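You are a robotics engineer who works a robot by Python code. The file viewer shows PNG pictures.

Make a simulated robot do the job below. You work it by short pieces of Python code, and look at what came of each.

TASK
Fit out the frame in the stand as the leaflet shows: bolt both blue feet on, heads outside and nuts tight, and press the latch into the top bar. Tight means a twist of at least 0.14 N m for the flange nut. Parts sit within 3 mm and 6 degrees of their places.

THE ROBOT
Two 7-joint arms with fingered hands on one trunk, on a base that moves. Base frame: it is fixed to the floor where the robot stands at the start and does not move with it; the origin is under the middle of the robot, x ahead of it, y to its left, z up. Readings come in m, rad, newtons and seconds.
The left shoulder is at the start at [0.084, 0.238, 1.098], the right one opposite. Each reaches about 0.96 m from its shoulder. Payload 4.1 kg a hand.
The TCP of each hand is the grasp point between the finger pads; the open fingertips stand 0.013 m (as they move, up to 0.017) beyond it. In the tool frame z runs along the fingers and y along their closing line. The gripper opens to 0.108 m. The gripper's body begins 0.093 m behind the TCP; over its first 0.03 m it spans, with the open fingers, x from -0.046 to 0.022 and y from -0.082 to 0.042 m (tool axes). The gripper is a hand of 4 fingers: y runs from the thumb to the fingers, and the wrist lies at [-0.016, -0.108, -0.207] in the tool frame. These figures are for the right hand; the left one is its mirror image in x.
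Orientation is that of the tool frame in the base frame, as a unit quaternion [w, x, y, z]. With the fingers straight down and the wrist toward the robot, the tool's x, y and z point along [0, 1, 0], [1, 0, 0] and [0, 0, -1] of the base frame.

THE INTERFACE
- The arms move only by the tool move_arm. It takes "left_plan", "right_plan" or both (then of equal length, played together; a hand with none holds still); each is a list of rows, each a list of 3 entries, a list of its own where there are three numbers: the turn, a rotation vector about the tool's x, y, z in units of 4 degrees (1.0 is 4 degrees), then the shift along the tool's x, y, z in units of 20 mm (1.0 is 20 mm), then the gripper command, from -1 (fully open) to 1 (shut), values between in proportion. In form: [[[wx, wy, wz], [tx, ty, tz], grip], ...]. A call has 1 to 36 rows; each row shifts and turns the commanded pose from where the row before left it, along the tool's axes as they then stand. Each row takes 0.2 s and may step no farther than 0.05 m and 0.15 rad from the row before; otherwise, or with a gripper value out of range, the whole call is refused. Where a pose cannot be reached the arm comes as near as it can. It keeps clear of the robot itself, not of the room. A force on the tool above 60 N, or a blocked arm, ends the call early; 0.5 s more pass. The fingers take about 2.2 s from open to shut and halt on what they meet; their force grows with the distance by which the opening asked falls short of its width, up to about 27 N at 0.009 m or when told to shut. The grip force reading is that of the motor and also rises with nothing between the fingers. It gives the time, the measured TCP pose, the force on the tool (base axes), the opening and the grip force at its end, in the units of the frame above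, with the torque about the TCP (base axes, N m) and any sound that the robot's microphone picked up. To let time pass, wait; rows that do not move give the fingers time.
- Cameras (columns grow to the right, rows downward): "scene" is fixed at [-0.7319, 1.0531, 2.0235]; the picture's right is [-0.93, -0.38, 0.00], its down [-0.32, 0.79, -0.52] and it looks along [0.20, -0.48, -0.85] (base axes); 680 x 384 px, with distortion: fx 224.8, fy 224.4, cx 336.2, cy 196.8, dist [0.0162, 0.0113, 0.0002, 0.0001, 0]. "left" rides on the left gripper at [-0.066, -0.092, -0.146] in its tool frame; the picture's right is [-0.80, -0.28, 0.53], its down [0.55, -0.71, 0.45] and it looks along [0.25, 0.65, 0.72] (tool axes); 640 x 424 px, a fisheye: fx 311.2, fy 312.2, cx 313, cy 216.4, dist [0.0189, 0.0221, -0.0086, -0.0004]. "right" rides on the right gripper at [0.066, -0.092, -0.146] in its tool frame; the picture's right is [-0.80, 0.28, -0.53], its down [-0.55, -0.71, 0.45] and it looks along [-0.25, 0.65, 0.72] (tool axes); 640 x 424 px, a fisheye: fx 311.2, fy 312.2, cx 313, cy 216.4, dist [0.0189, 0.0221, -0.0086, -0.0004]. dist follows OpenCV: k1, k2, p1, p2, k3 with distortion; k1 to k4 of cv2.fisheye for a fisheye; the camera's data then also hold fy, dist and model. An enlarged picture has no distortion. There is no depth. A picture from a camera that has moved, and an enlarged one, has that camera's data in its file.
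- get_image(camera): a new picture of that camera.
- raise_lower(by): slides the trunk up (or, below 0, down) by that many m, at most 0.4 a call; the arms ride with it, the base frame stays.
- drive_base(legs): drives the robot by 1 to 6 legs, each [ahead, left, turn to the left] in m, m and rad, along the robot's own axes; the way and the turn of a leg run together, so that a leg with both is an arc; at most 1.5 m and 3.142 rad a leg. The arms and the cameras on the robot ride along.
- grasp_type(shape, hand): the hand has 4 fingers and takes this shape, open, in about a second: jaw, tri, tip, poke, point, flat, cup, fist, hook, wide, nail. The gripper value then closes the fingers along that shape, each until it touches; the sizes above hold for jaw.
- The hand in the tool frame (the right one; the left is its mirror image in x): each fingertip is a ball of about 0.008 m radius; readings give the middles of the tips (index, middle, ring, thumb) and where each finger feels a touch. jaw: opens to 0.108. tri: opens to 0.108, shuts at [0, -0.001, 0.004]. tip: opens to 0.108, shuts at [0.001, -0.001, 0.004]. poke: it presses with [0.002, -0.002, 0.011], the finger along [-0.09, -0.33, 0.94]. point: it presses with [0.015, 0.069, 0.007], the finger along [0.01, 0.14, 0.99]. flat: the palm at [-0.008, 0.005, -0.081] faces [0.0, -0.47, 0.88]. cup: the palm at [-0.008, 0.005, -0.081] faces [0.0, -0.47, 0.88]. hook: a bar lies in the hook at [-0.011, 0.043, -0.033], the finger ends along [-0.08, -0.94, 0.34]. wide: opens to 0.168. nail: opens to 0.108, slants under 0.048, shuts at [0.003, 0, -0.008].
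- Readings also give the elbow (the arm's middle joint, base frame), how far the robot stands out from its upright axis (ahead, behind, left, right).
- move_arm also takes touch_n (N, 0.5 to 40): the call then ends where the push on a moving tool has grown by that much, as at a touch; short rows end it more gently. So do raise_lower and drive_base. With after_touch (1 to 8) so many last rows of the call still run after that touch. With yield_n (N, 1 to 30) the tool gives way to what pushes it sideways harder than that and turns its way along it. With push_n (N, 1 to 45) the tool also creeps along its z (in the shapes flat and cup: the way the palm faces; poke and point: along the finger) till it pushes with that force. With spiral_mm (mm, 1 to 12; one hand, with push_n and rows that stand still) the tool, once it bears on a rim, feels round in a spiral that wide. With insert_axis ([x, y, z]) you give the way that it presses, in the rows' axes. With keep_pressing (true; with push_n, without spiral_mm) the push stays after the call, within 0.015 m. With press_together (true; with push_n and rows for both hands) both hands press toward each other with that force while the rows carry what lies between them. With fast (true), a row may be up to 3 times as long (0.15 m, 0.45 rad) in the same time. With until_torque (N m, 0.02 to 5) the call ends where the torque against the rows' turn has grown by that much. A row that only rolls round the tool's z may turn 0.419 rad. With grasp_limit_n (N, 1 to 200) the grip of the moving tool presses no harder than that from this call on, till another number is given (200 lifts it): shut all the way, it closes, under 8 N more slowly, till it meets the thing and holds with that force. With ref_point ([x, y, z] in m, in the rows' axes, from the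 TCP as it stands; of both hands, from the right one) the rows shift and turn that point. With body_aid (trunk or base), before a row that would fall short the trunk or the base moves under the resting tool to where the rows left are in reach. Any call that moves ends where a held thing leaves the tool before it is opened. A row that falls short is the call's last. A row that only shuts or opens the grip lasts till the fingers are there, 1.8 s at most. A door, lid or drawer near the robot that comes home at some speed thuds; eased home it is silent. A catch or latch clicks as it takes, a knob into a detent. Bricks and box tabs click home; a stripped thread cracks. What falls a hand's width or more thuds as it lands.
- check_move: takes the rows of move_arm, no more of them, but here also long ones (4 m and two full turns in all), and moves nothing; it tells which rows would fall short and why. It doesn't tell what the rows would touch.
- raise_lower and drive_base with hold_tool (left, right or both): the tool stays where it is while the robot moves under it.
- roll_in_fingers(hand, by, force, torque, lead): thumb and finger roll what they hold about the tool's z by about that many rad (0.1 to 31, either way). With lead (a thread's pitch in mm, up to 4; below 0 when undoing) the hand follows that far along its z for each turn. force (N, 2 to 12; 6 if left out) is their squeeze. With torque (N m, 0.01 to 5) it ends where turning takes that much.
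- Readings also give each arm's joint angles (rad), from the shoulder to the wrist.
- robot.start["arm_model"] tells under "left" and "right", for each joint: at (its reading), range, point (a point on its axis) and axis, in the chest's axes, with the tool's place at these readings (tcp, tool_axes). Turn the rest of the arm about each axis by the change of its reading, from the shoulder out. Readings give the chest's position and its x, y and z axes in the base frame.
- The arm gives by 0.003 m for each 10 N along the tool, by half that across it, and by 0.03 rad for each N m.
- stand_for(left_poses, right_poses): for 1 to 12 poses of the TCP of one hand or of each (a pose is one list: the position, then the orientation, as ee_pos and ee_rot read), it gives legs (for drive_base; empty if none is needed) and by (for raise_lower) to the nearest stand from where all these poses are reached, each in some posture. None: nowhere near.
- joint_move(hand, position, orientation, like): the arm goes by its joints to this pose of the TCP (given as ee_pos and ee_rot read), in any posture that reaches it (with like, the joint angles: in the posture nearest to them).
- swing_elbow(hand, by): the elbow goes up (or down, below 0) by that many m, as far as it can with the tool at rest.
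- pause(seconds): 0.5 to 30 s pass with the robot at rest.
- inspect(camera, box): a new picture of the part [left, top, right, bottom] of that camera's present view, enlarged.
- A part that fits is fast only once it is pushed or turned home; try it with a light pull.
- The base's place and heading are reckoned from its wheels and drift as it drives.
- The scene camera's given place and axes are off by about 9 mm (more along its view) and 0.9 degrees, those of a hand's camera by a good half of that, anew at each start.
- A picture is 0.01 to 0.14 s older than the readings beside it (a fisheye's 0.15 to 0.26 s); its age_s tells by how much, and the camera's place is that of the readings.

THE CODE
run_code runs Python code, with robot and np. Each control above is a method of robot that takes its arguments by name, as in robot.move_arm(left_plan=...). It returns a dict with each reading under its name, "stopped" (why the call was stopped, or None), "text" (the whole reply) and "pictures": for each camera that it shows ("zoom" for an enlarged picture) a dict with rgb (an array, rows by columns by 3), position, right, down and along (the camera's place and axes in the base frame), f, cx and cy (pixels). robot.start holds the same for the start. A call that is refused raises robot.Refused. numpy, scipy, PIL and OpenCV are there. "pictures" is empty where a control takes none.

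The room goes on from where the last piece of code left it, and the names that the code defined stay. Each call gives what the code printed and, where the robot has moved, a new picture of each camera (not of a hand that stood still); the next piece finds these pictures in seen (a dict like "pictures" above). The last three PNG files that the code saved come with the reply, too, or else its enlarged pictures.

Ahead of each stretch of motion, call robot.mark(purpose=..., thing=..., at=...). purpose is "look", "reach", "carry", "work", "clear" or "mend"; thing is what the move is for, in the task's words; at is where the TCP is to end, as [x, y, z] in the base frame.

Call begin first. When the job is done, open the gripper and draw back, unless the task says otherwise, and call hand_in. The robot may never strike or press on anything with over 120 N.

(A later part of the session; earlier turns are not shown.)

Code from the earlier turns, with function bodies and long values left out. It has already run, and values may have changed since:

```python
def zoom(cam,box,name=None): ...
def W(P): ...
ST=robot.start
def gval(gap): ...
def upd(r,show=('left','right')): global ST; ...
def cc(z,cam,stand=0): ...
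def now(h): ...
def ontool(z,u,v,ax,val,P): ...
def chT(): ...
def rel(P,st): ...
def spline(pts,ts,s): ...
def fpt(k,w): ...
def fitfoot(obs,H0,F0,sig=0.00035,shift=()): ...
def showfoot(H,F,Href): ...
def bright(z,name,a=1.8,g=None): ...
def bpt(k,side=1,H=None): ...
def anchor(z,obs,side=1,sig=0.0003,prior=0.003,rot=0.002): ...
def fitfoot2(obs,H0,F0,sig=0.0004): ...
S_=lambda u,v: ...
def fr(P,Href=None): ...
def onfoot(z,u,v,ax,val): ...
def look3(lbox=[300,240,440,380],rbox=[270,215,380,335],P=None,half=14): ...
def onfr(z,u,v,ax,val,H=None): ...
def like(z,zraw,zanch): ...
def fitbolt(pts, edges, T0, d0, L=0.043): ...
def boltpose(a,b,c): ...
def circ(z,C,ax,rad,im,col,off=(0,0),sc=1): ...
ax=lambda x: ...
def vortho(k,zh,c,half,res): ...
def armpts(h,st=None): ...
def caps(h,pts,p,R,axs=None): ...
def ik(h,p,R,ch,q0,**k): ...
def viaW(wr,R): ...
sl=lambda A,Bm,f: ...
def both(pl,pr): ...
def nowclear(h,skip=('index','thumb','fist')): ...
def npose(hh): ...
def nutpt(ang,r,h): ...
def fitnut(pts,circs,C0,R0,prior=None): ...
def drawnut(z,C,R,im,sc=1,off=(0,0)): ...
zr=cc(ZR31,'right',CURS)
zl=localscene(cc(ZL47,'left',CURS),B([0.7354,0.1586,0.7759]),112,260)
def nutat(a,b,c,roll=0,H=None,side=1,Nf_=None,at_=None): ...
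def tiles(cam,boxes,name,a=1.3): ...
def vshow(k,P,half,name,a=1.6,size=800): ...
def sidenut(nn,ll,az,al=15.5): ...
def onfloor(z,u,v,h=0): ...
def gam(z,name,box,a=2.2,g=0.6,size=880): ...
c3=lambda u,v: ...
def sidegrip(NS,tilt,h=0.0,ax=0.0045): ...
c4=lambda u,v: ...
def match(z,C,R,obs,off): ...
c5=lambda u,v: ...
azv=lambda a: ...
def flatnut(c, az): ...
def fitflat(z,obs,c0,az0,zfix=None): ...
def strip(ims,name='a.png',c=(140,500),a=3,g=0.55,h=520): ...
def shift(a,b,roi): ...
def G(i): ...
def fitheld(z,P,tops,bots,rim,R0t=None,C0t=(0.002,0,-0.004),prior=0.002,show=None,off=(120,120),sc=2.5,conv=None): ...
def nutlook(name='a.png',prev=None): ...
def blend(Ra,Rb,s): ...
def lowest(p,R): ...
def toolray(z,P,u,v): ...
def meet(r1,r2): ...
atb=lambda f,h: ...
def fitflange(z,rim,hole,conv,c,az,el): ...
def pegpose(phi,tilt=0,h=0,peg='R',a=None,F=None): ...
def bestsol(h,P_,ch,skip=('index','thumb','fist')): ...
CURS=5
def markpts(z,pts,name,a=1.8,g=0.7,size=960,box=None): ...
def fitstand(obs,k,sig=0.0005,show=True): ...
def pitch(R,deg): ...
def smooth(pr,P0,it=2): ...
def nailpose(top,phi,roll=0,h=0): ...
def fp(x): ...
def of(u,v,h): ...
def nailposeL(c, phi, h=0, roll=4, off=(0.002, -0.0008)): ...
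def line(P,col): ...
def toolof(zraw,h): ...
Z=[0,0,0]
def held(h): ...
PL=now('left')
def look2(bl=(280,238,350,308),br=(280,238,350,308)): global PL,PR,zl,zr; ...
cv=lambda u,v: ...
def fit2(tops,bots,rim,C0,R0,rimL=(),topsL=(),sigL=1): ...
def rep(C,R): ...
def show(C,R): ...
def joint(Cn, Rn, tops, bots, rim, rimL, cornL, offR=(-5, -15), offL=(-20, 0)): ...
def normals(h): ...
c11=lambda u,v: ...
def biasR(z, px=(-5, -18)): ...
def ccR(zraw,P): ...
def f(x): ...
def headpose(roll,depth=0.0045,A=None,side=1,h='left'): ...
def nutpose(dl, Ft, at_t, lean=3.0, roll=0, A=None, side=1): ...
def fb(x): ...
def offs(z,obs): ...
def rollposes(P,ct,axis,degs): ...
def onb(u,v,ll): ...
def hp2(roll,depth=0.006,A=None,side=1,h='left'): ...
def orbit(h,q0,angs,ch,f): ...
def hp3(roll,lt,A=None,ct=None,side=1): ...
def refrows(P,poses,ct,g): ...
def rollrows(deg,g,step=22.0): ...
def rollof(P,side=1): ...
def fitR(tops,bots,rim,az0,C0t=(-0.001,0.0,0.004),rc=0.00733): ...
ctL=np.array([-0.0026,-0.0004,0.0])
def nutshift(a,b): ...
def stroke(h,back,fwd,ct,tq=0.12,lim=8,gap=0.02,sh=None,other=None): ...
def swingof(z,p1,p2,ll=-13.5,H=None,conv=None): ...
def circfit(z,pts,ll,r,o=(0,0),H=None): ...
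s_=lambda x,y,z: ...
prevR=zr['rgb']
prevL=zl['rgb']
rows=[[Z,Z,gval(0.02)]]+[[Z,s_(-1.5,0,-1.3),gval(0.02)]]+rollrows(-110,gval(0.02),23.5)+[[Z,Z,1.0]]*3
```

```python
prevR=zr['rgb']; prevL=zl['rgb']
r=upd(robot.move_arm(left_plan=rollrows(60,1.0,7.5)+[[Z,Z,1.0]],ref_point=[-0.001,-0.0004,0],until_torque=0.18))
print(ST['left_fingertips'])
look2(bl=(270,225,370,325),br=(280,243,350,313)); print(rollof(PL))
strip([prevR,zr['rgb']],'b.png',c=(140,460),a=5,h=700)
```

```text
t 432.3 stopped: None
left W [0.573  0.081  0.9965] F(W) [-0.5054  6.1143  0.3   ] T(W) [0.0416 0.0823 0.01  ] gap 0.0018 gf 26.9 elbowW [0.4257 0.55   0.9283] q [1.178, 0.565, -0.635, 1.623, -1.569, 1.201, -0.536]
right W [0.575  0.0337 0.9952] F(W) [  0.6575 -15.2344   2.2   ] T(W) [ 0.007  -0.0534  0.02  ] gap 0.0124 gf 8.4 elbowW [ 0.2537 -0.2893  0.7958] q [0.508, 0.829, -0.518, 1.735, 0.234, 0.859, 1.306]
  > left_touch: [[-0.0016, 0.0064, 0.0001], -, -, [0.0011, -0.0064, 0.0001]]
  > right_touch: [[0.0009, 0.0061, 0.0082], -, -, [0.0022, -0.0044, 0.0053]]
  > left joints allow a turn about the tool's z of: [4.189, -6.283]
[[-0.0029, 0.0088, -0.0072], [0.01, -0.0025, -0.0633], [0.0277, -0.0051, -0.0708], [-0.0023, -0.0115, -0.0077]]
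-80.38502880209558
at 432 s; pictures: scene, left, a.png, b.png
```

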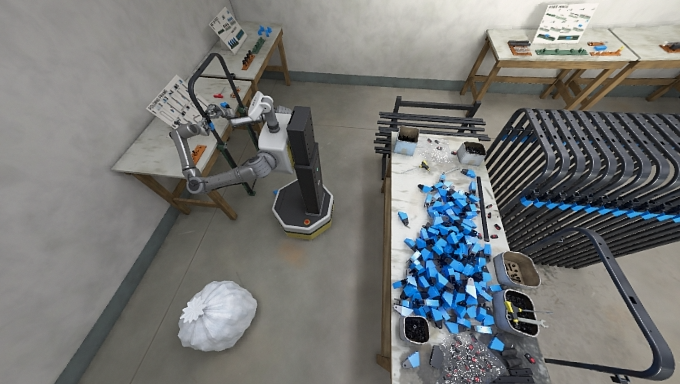

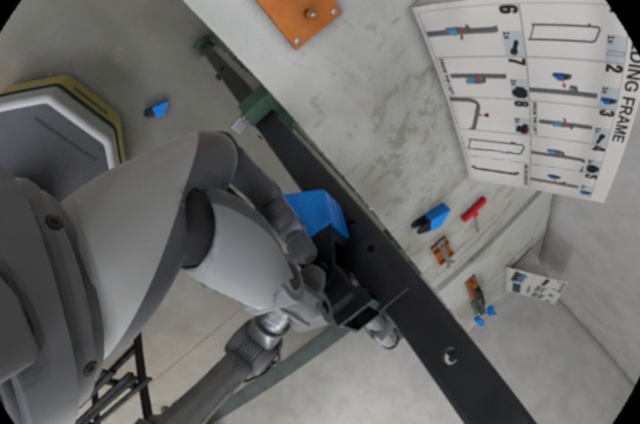

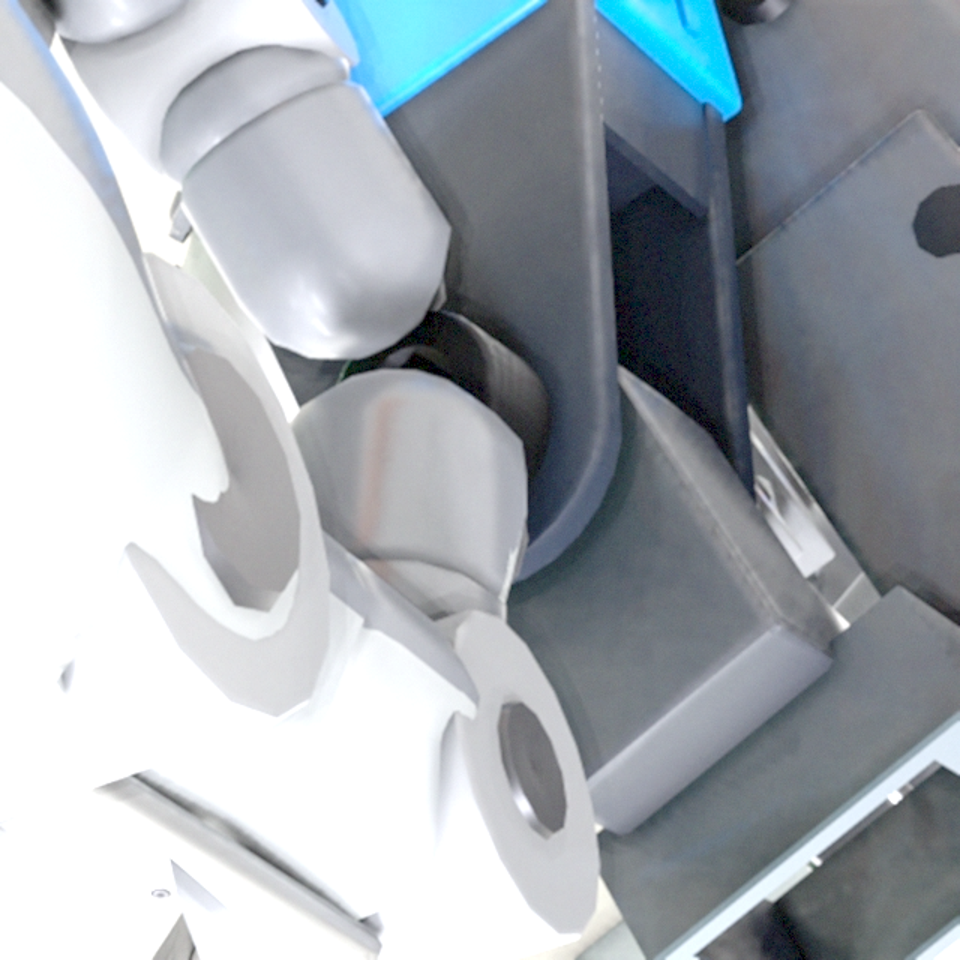

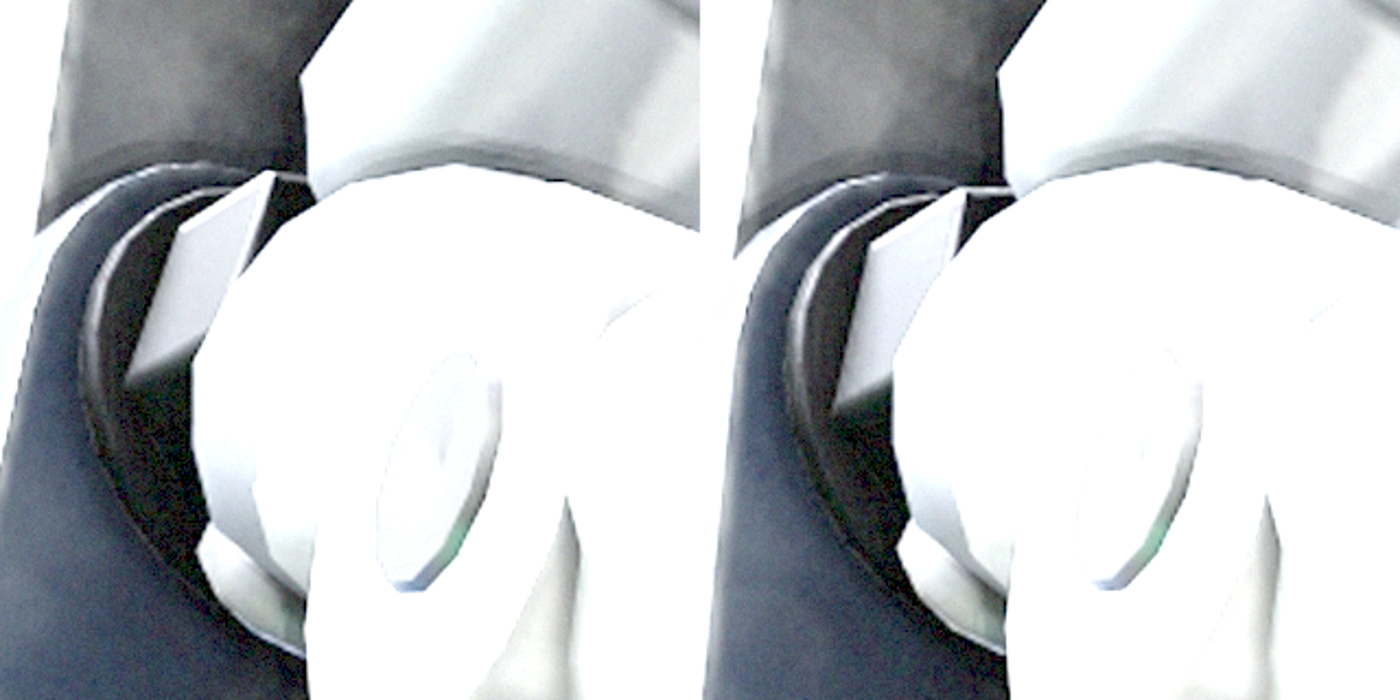

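```python
prevR=zr['rgb']; prevL=zl['rgb']
r=upd(robot.move_arm(left_plan=rollrows(52,1.0,9),ref_point=[-0.001,-0.0004,0],until_torque=0.14))
print(ST['left_fingertips'])
look2(bl=(270,225,370,325),br=(280,243,350,313)); print(rollof(PL))
strip([prevR,zr['rgb']],'b.png',c=(140,460),a=5,h=700)
zf=zoom('right',[225,280,365,420]); gam(zf,'c.png',[0,0,640,640],a=2.0,g=0.6,size=960)
```

```text
t 434.2 stopped: None
left W [0.5735 0.0819 0.996 ] F(W) [-0.9196  5.7039 -0.7   ] T(W) [0.0125 0.0897 0.06  ] gap 0.0008 gf 27.0 elbowW [0.4043 0.5929 0.9113] q [1.086, 0.653, -0.684, 1.909, -2.178, 0.826, -0.796]
right W [0.5749 0.0335 0.9956] F(W) [  0.9159 -17.0547  -0.2   ] T(W) [ 0.007  -0.0534  0.02  ] gap 0.0124 gf 8.1 elbowW [ 0.2537 -0.2893  0.7958] q [0.506, 0.831, -0.518, 1.733, 0.234, 0.86, 1.306]
  > left_touch: [[-0.0035, 0.006, 0.0011], -, -, [0.0007, -0.0049, 0.0008]]
  > right_touch: [[0.003, 0.0059, 0.0085], -, -, [0.0018, -0.0049, 0.0074]]
  > left joints allow a turn about the tool's z of: [3.316, -6.283]
[[-0.0029, 0.0088, -0.0072], [0.01, -0.0025, -0.0633], [0.0277, -0.0051, -0.0708], [-0.0023, -0.0115, -0.0077]]
-28.04176928157524
at 434 s; pictures: scene, left, a.png, b.png, c.png
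```

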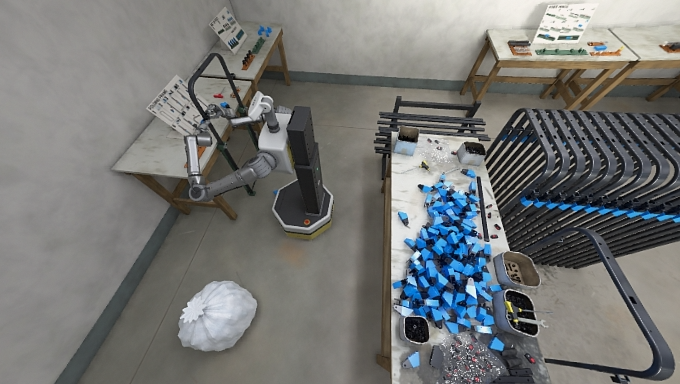

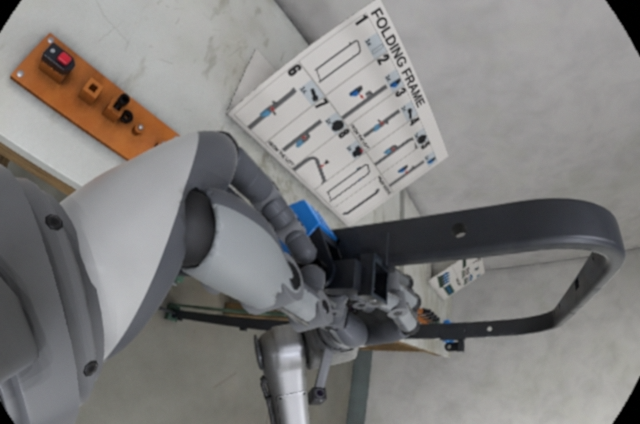

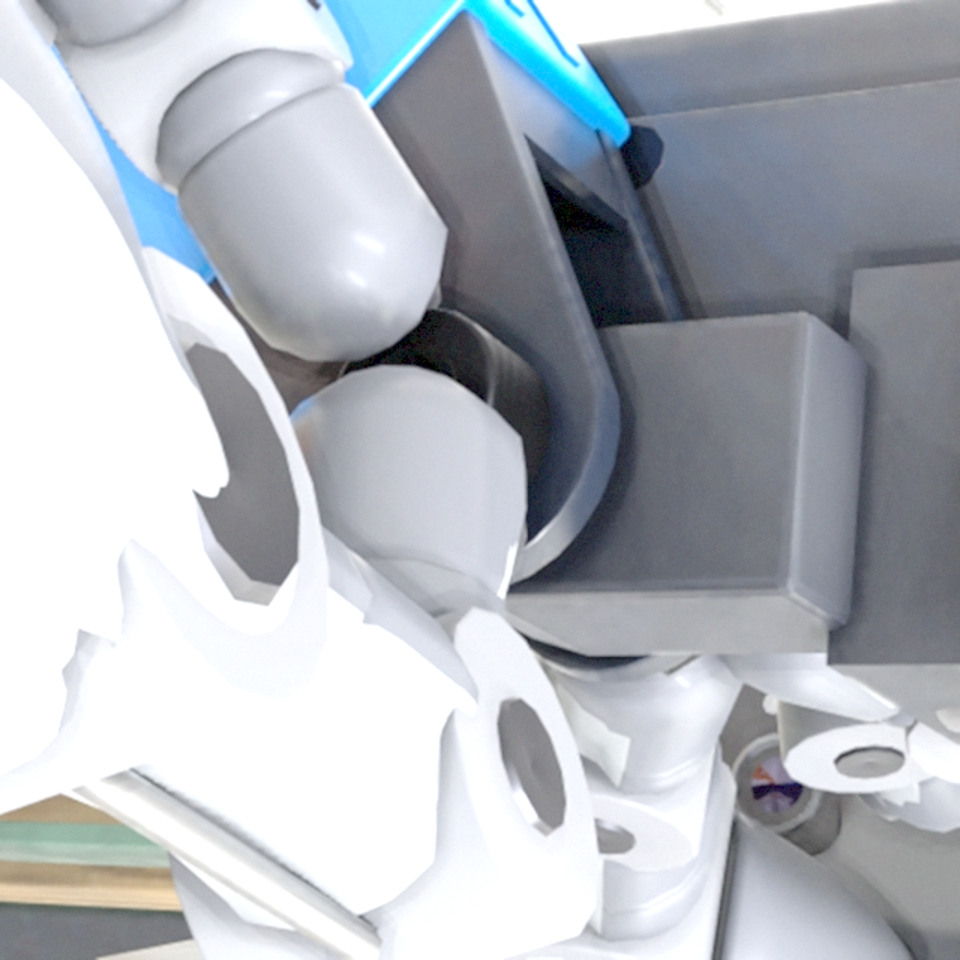

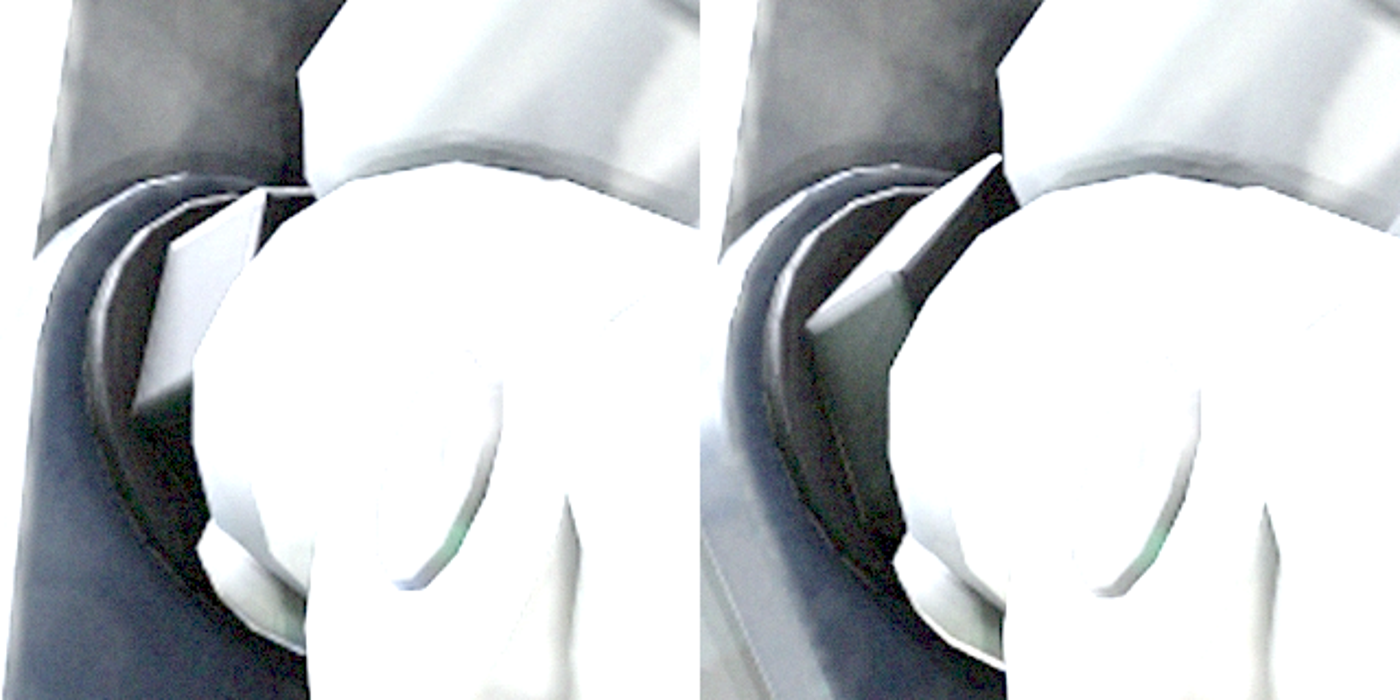

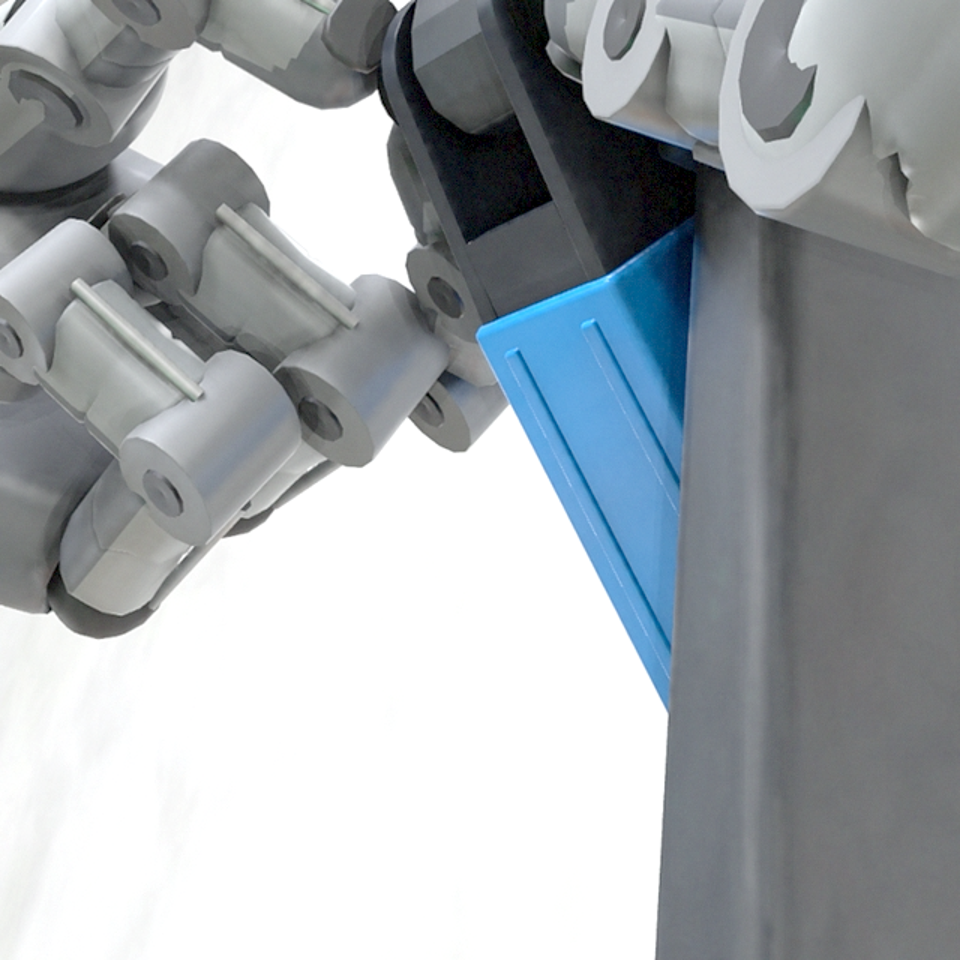

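```python
zF=cc(zf,'right',CURS); print('swing',swingof(zF,(480,332),(668,710),13.5))
prevF=zf['rgb']
r=upd(robot.move_arm(right_plan=[[Z,s_(0,0,-4),gval(0.003)]]*3+[[Z,s_(0,0,-3),gval(0.003)]]+[[Z,Z,gval(0.003)]]*2,left_plan=[[Z,s_(0,0,-0.6),1.0]]*3+[[Z,Z,1.0]]*3))
print(W(ST['left_mean force']),W(ST['right_mean force']))
look2(bl=(270,225,370,325),br=(265,240,365,340))
zf=zoom('right',[225,280,365,420]); gam(zf,'c.png',[0,0,640,640],a=2.0,g=0.6,size=960)
```

```text
[  6.1  13.5 -29.3] [ 36.7  13.5 -61.7]
swing 43.396947124886594
t 435.6 stopped: stopped in row 5 (right hand): the held thing left the tool; the commanded pose is now the measured one
left W [0.5741 0.0814 0.9957] F(W) [ 0.1729  0.6783 -0.1   ] T(W) [-0.034 -0.012  0.01 ] gap 0.0 gf 27.1 elbowW [0.406  0.5908 0.9091] q [1.086, 0.648, -0.686, 1.908, -2.183, 0.824, -0.794]
right W [0.5748 0.0281 0.9931] F(W) [-0.0456  0.6308 -0.7   ] T(W) [ 0.0025  0.0097 -0.01  ] gap 0.0085 gf 7.9 elbowW [ 0.2494 -0.294   0.7963] q [0.499, 0.841, -0.515, 1.728, 0.236, 0.878, 1.312]
  > left joints allow a turn about the tool's z of: [3.316, -6.283]
  > right joints allow a turn about the tool's z of: [4.014, -5.411]
  > stopped in row 5 (right hand): the held thing left the tool; the commanded pose is now the measured one
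[-0.5088  2.2143  0.36  ] [  0.6886 -15.3146  -0.1   ]
at 437 s; pictures: scene, right, a.png, b.png, c.png
```

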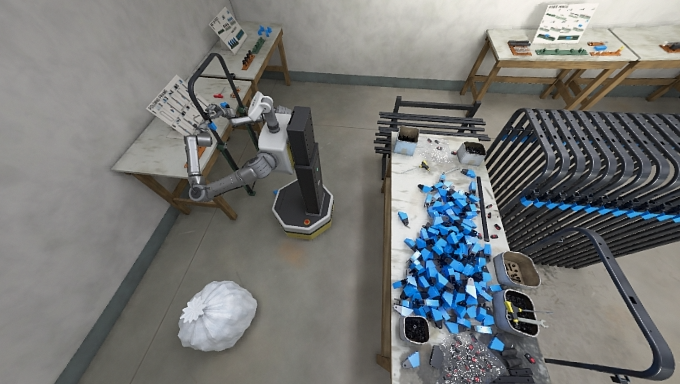

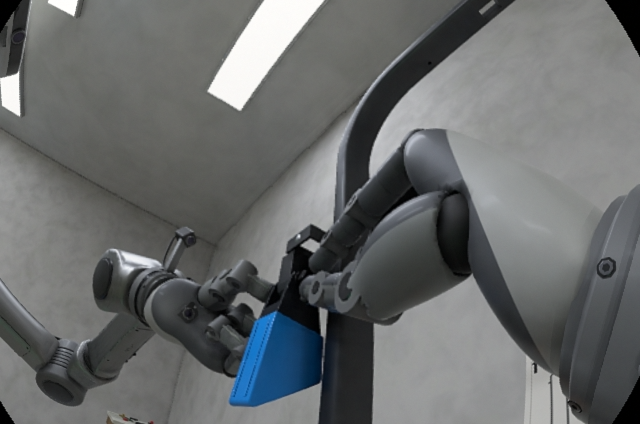

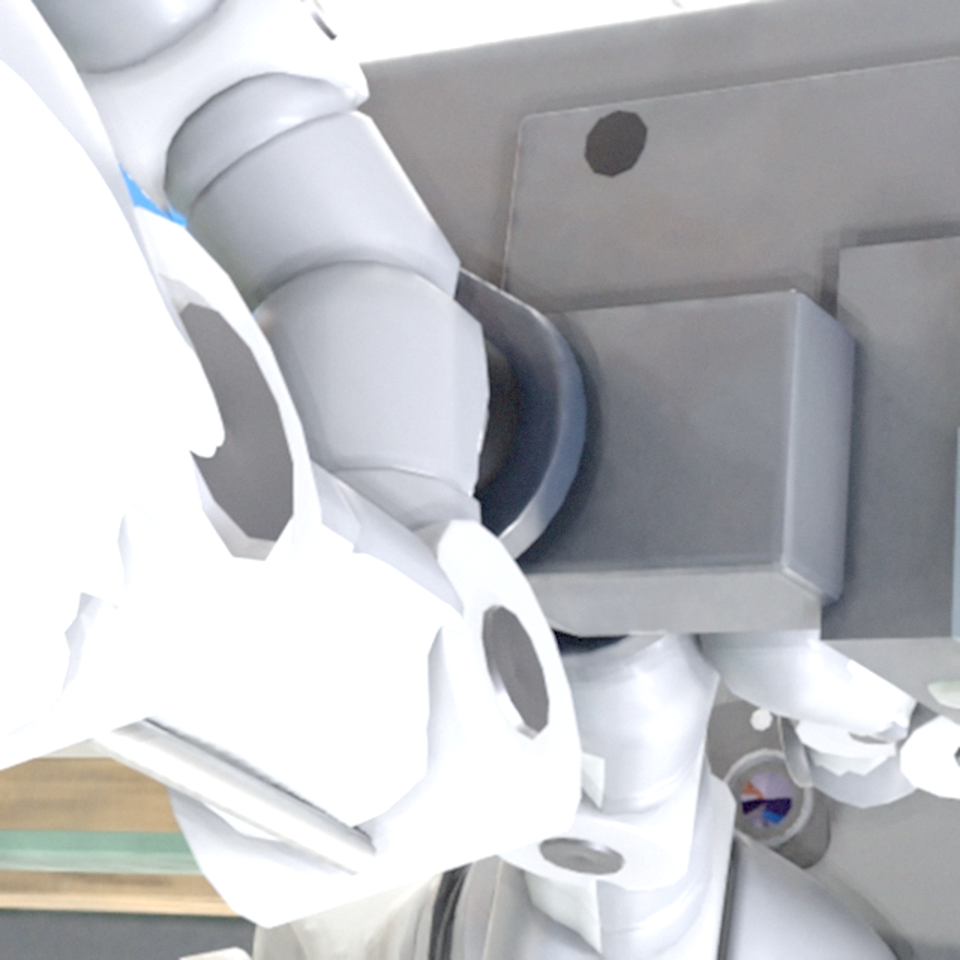

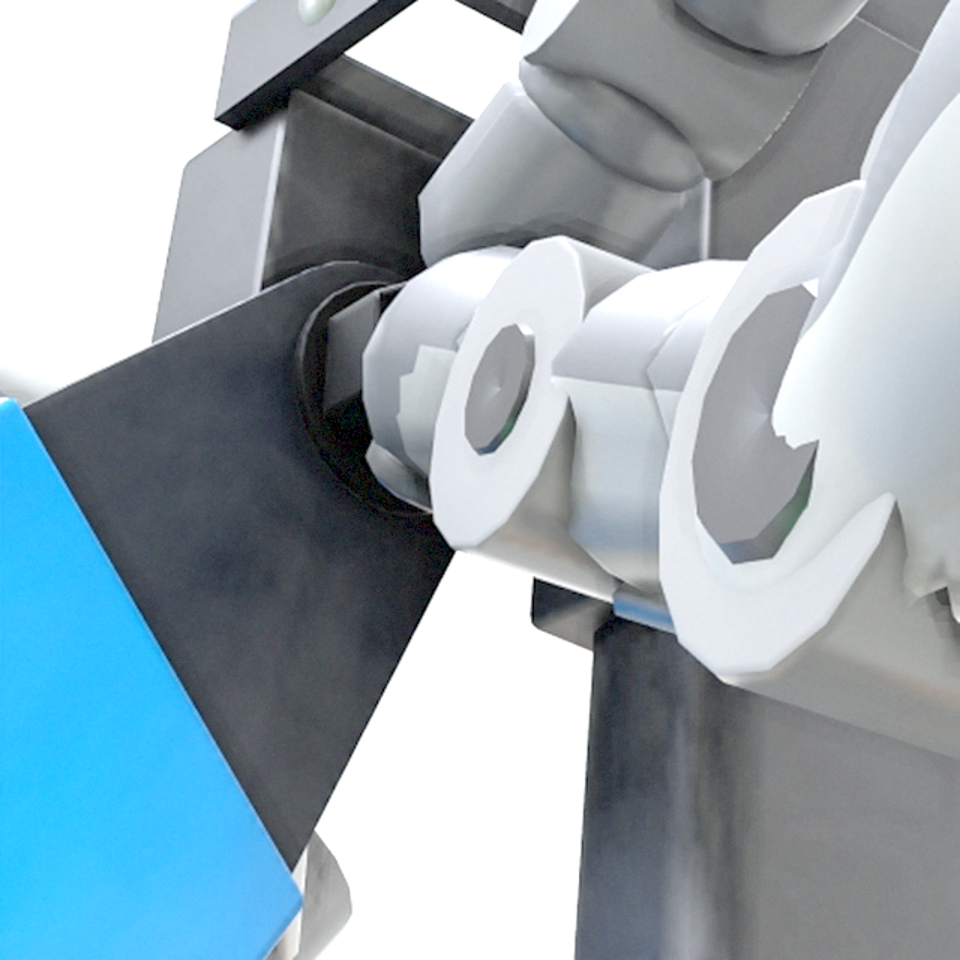

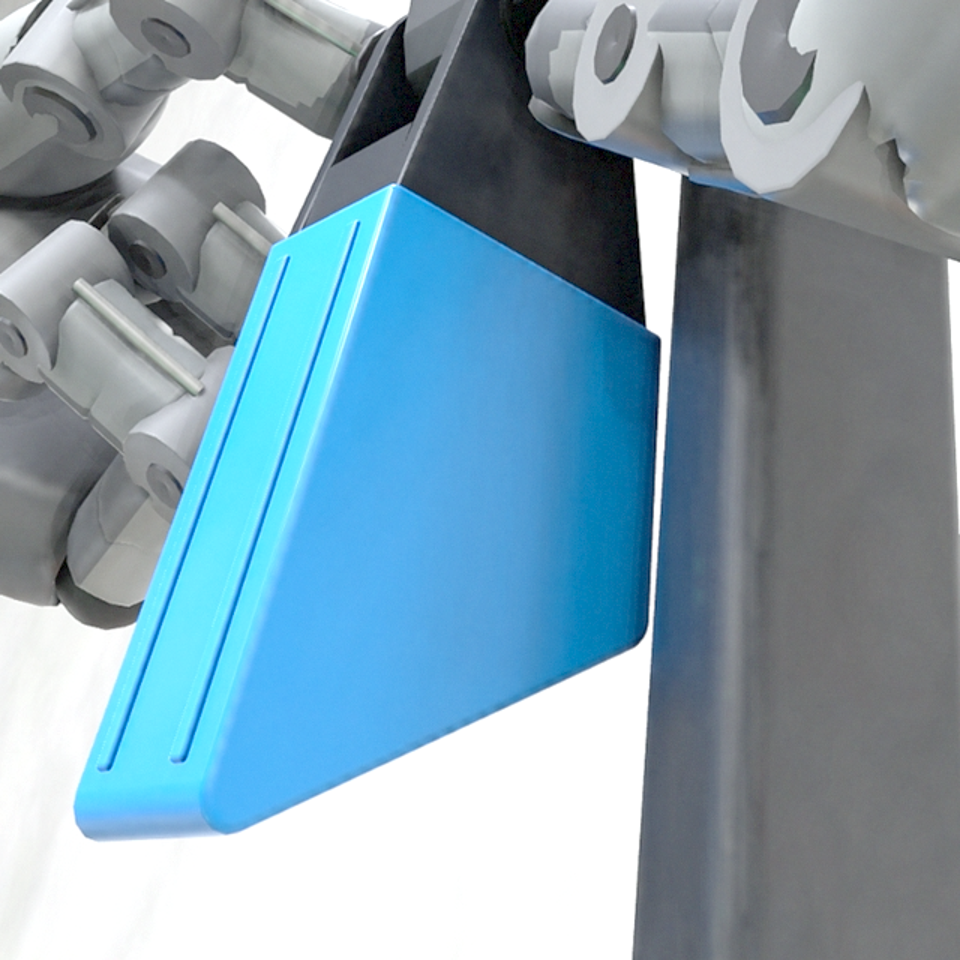

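```python
rows=[[Z,Z,gval(0.02)]]+rollrows(-392,gval(0.02),23.5)+[[Z,s_(0.5,0,1.5),gval(0.02)]]
r=upd(robot.move_arm(left_plan=rows,ref_point=ctL.tolist()),show=('left',))
look2(bl=(270,225,370,325),br=(265,240,365,340)); print(rollof(PL))
zf=zoom('right',[225,280,365,420]); gam(zf,'c.png',[0,0,640,640],a=2.0,g=0.6,size=960)
```

```text
t 441.9 stopped: None
left W [0.5714 0.079  0.9956] F(W) [1.0925 0.2375 0.5   ] T(W) [0.0146 0.0169 0.    ] gap 0.0196 gf 0.1 elbowW [0.4069 0.5399 0.8696] q [1.035, 0.482, -0.618, 2.131, 1.059, -1.255, 2.84]
  > left joints allow a turn about the tool's z of: [6.283, -0.524]
-59.916753738334535
at 442 s; pictures: scene, left, a.png, b.png, c.png
```

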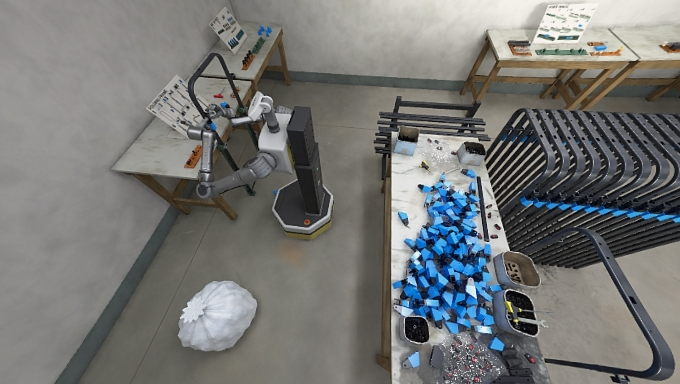

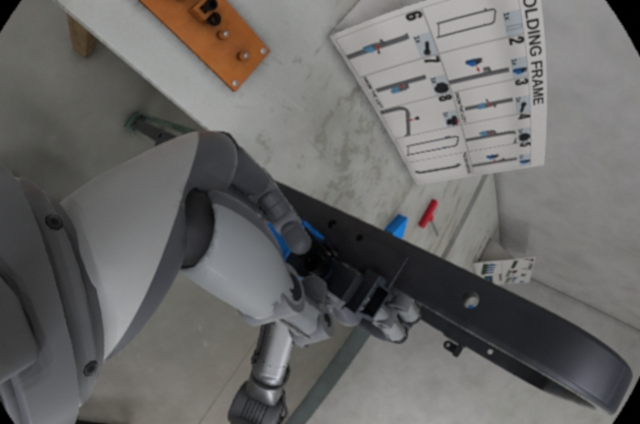

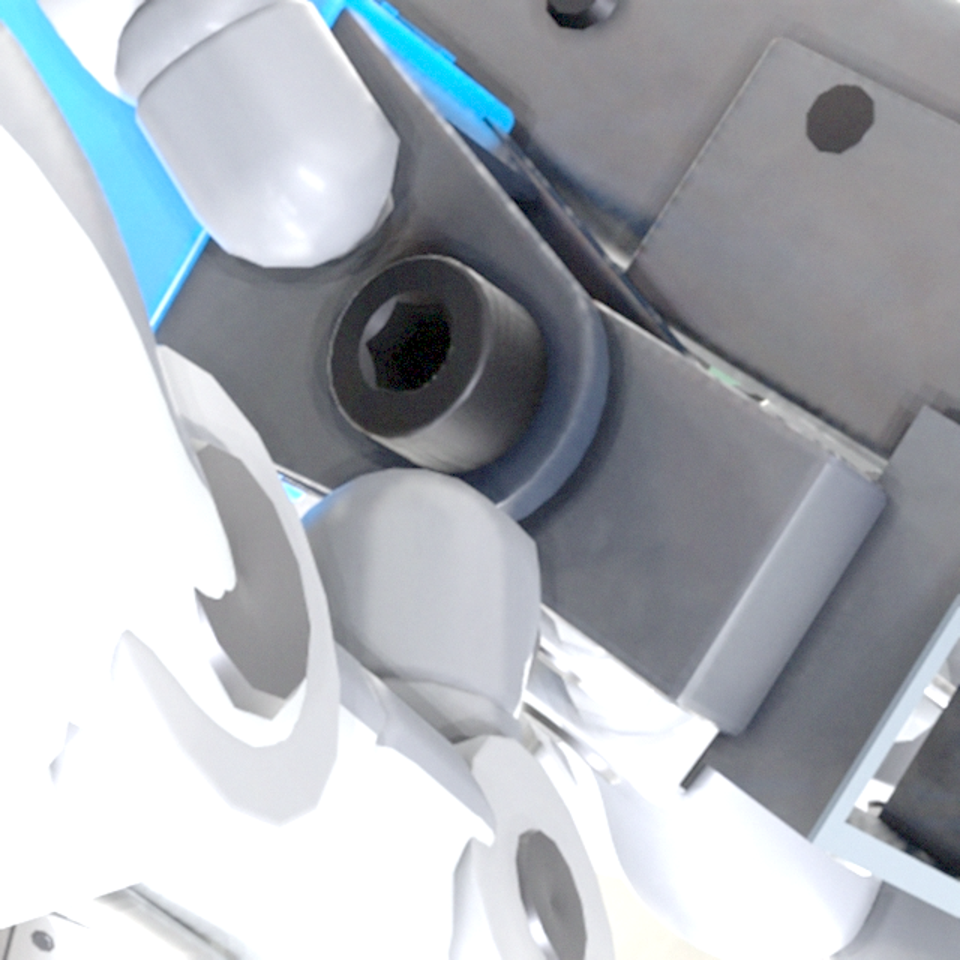

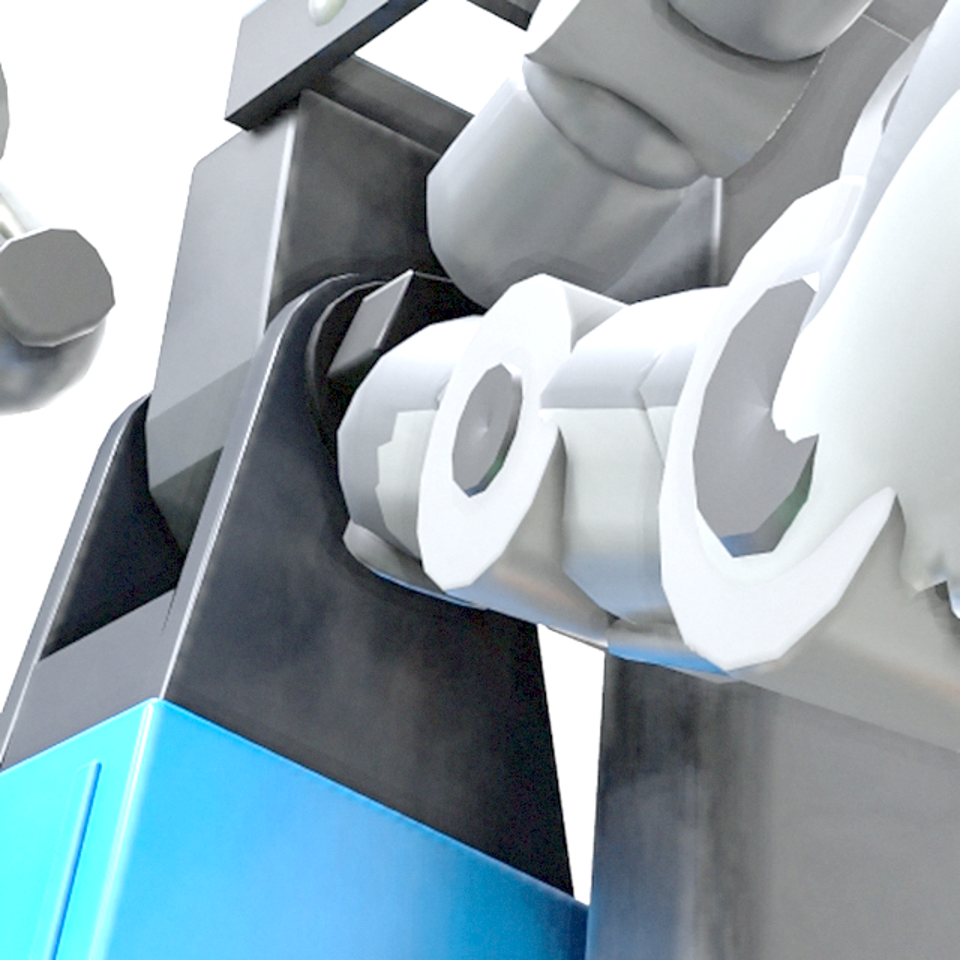

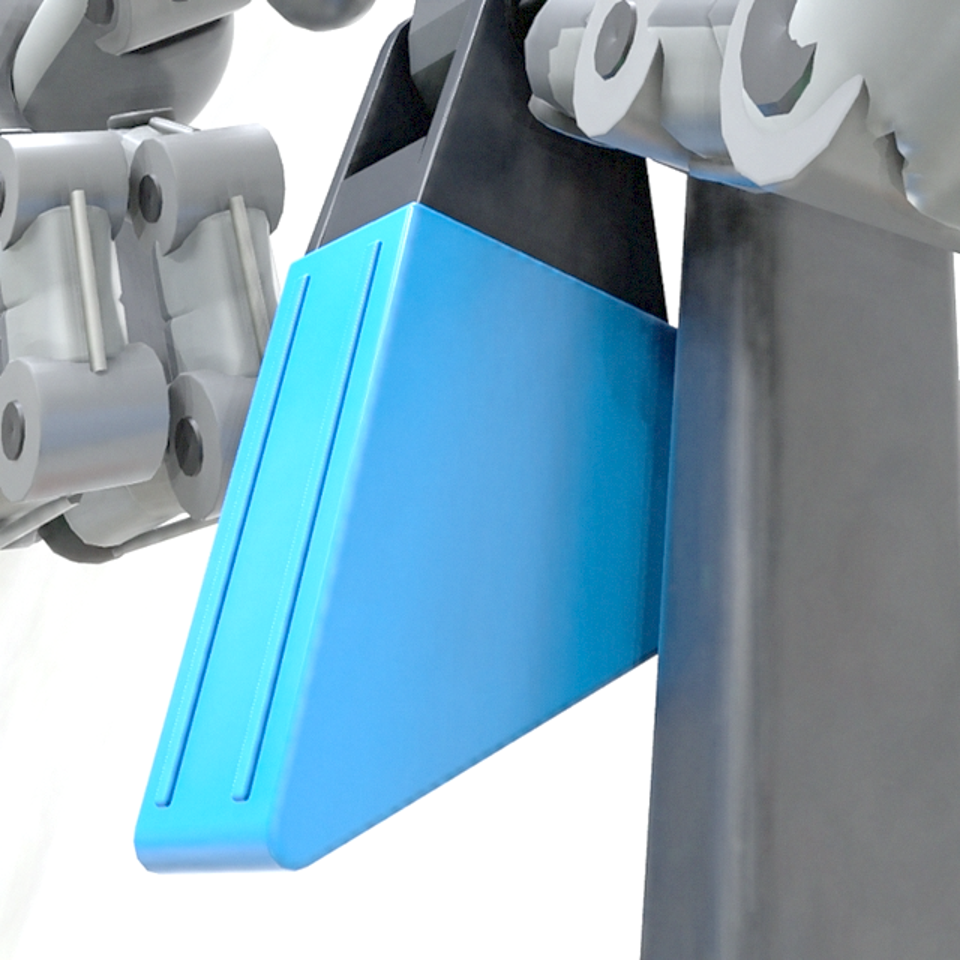

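```python
import time
from PIL import Image
for c_ in ('left','right','scene'):
    p_=robot.get_image(camera=c_)['pictures'][c_]
    Image.fromarray(p_['rgb']).resize((p_['rgb'].shape[1]*2,p_['rgb'].shape[0]*2),Image.LANCZOS).save(c_+'_now.png')
```

```text
at 442 s; pictures: left_now.png, right_now.png, scene_now.png
```

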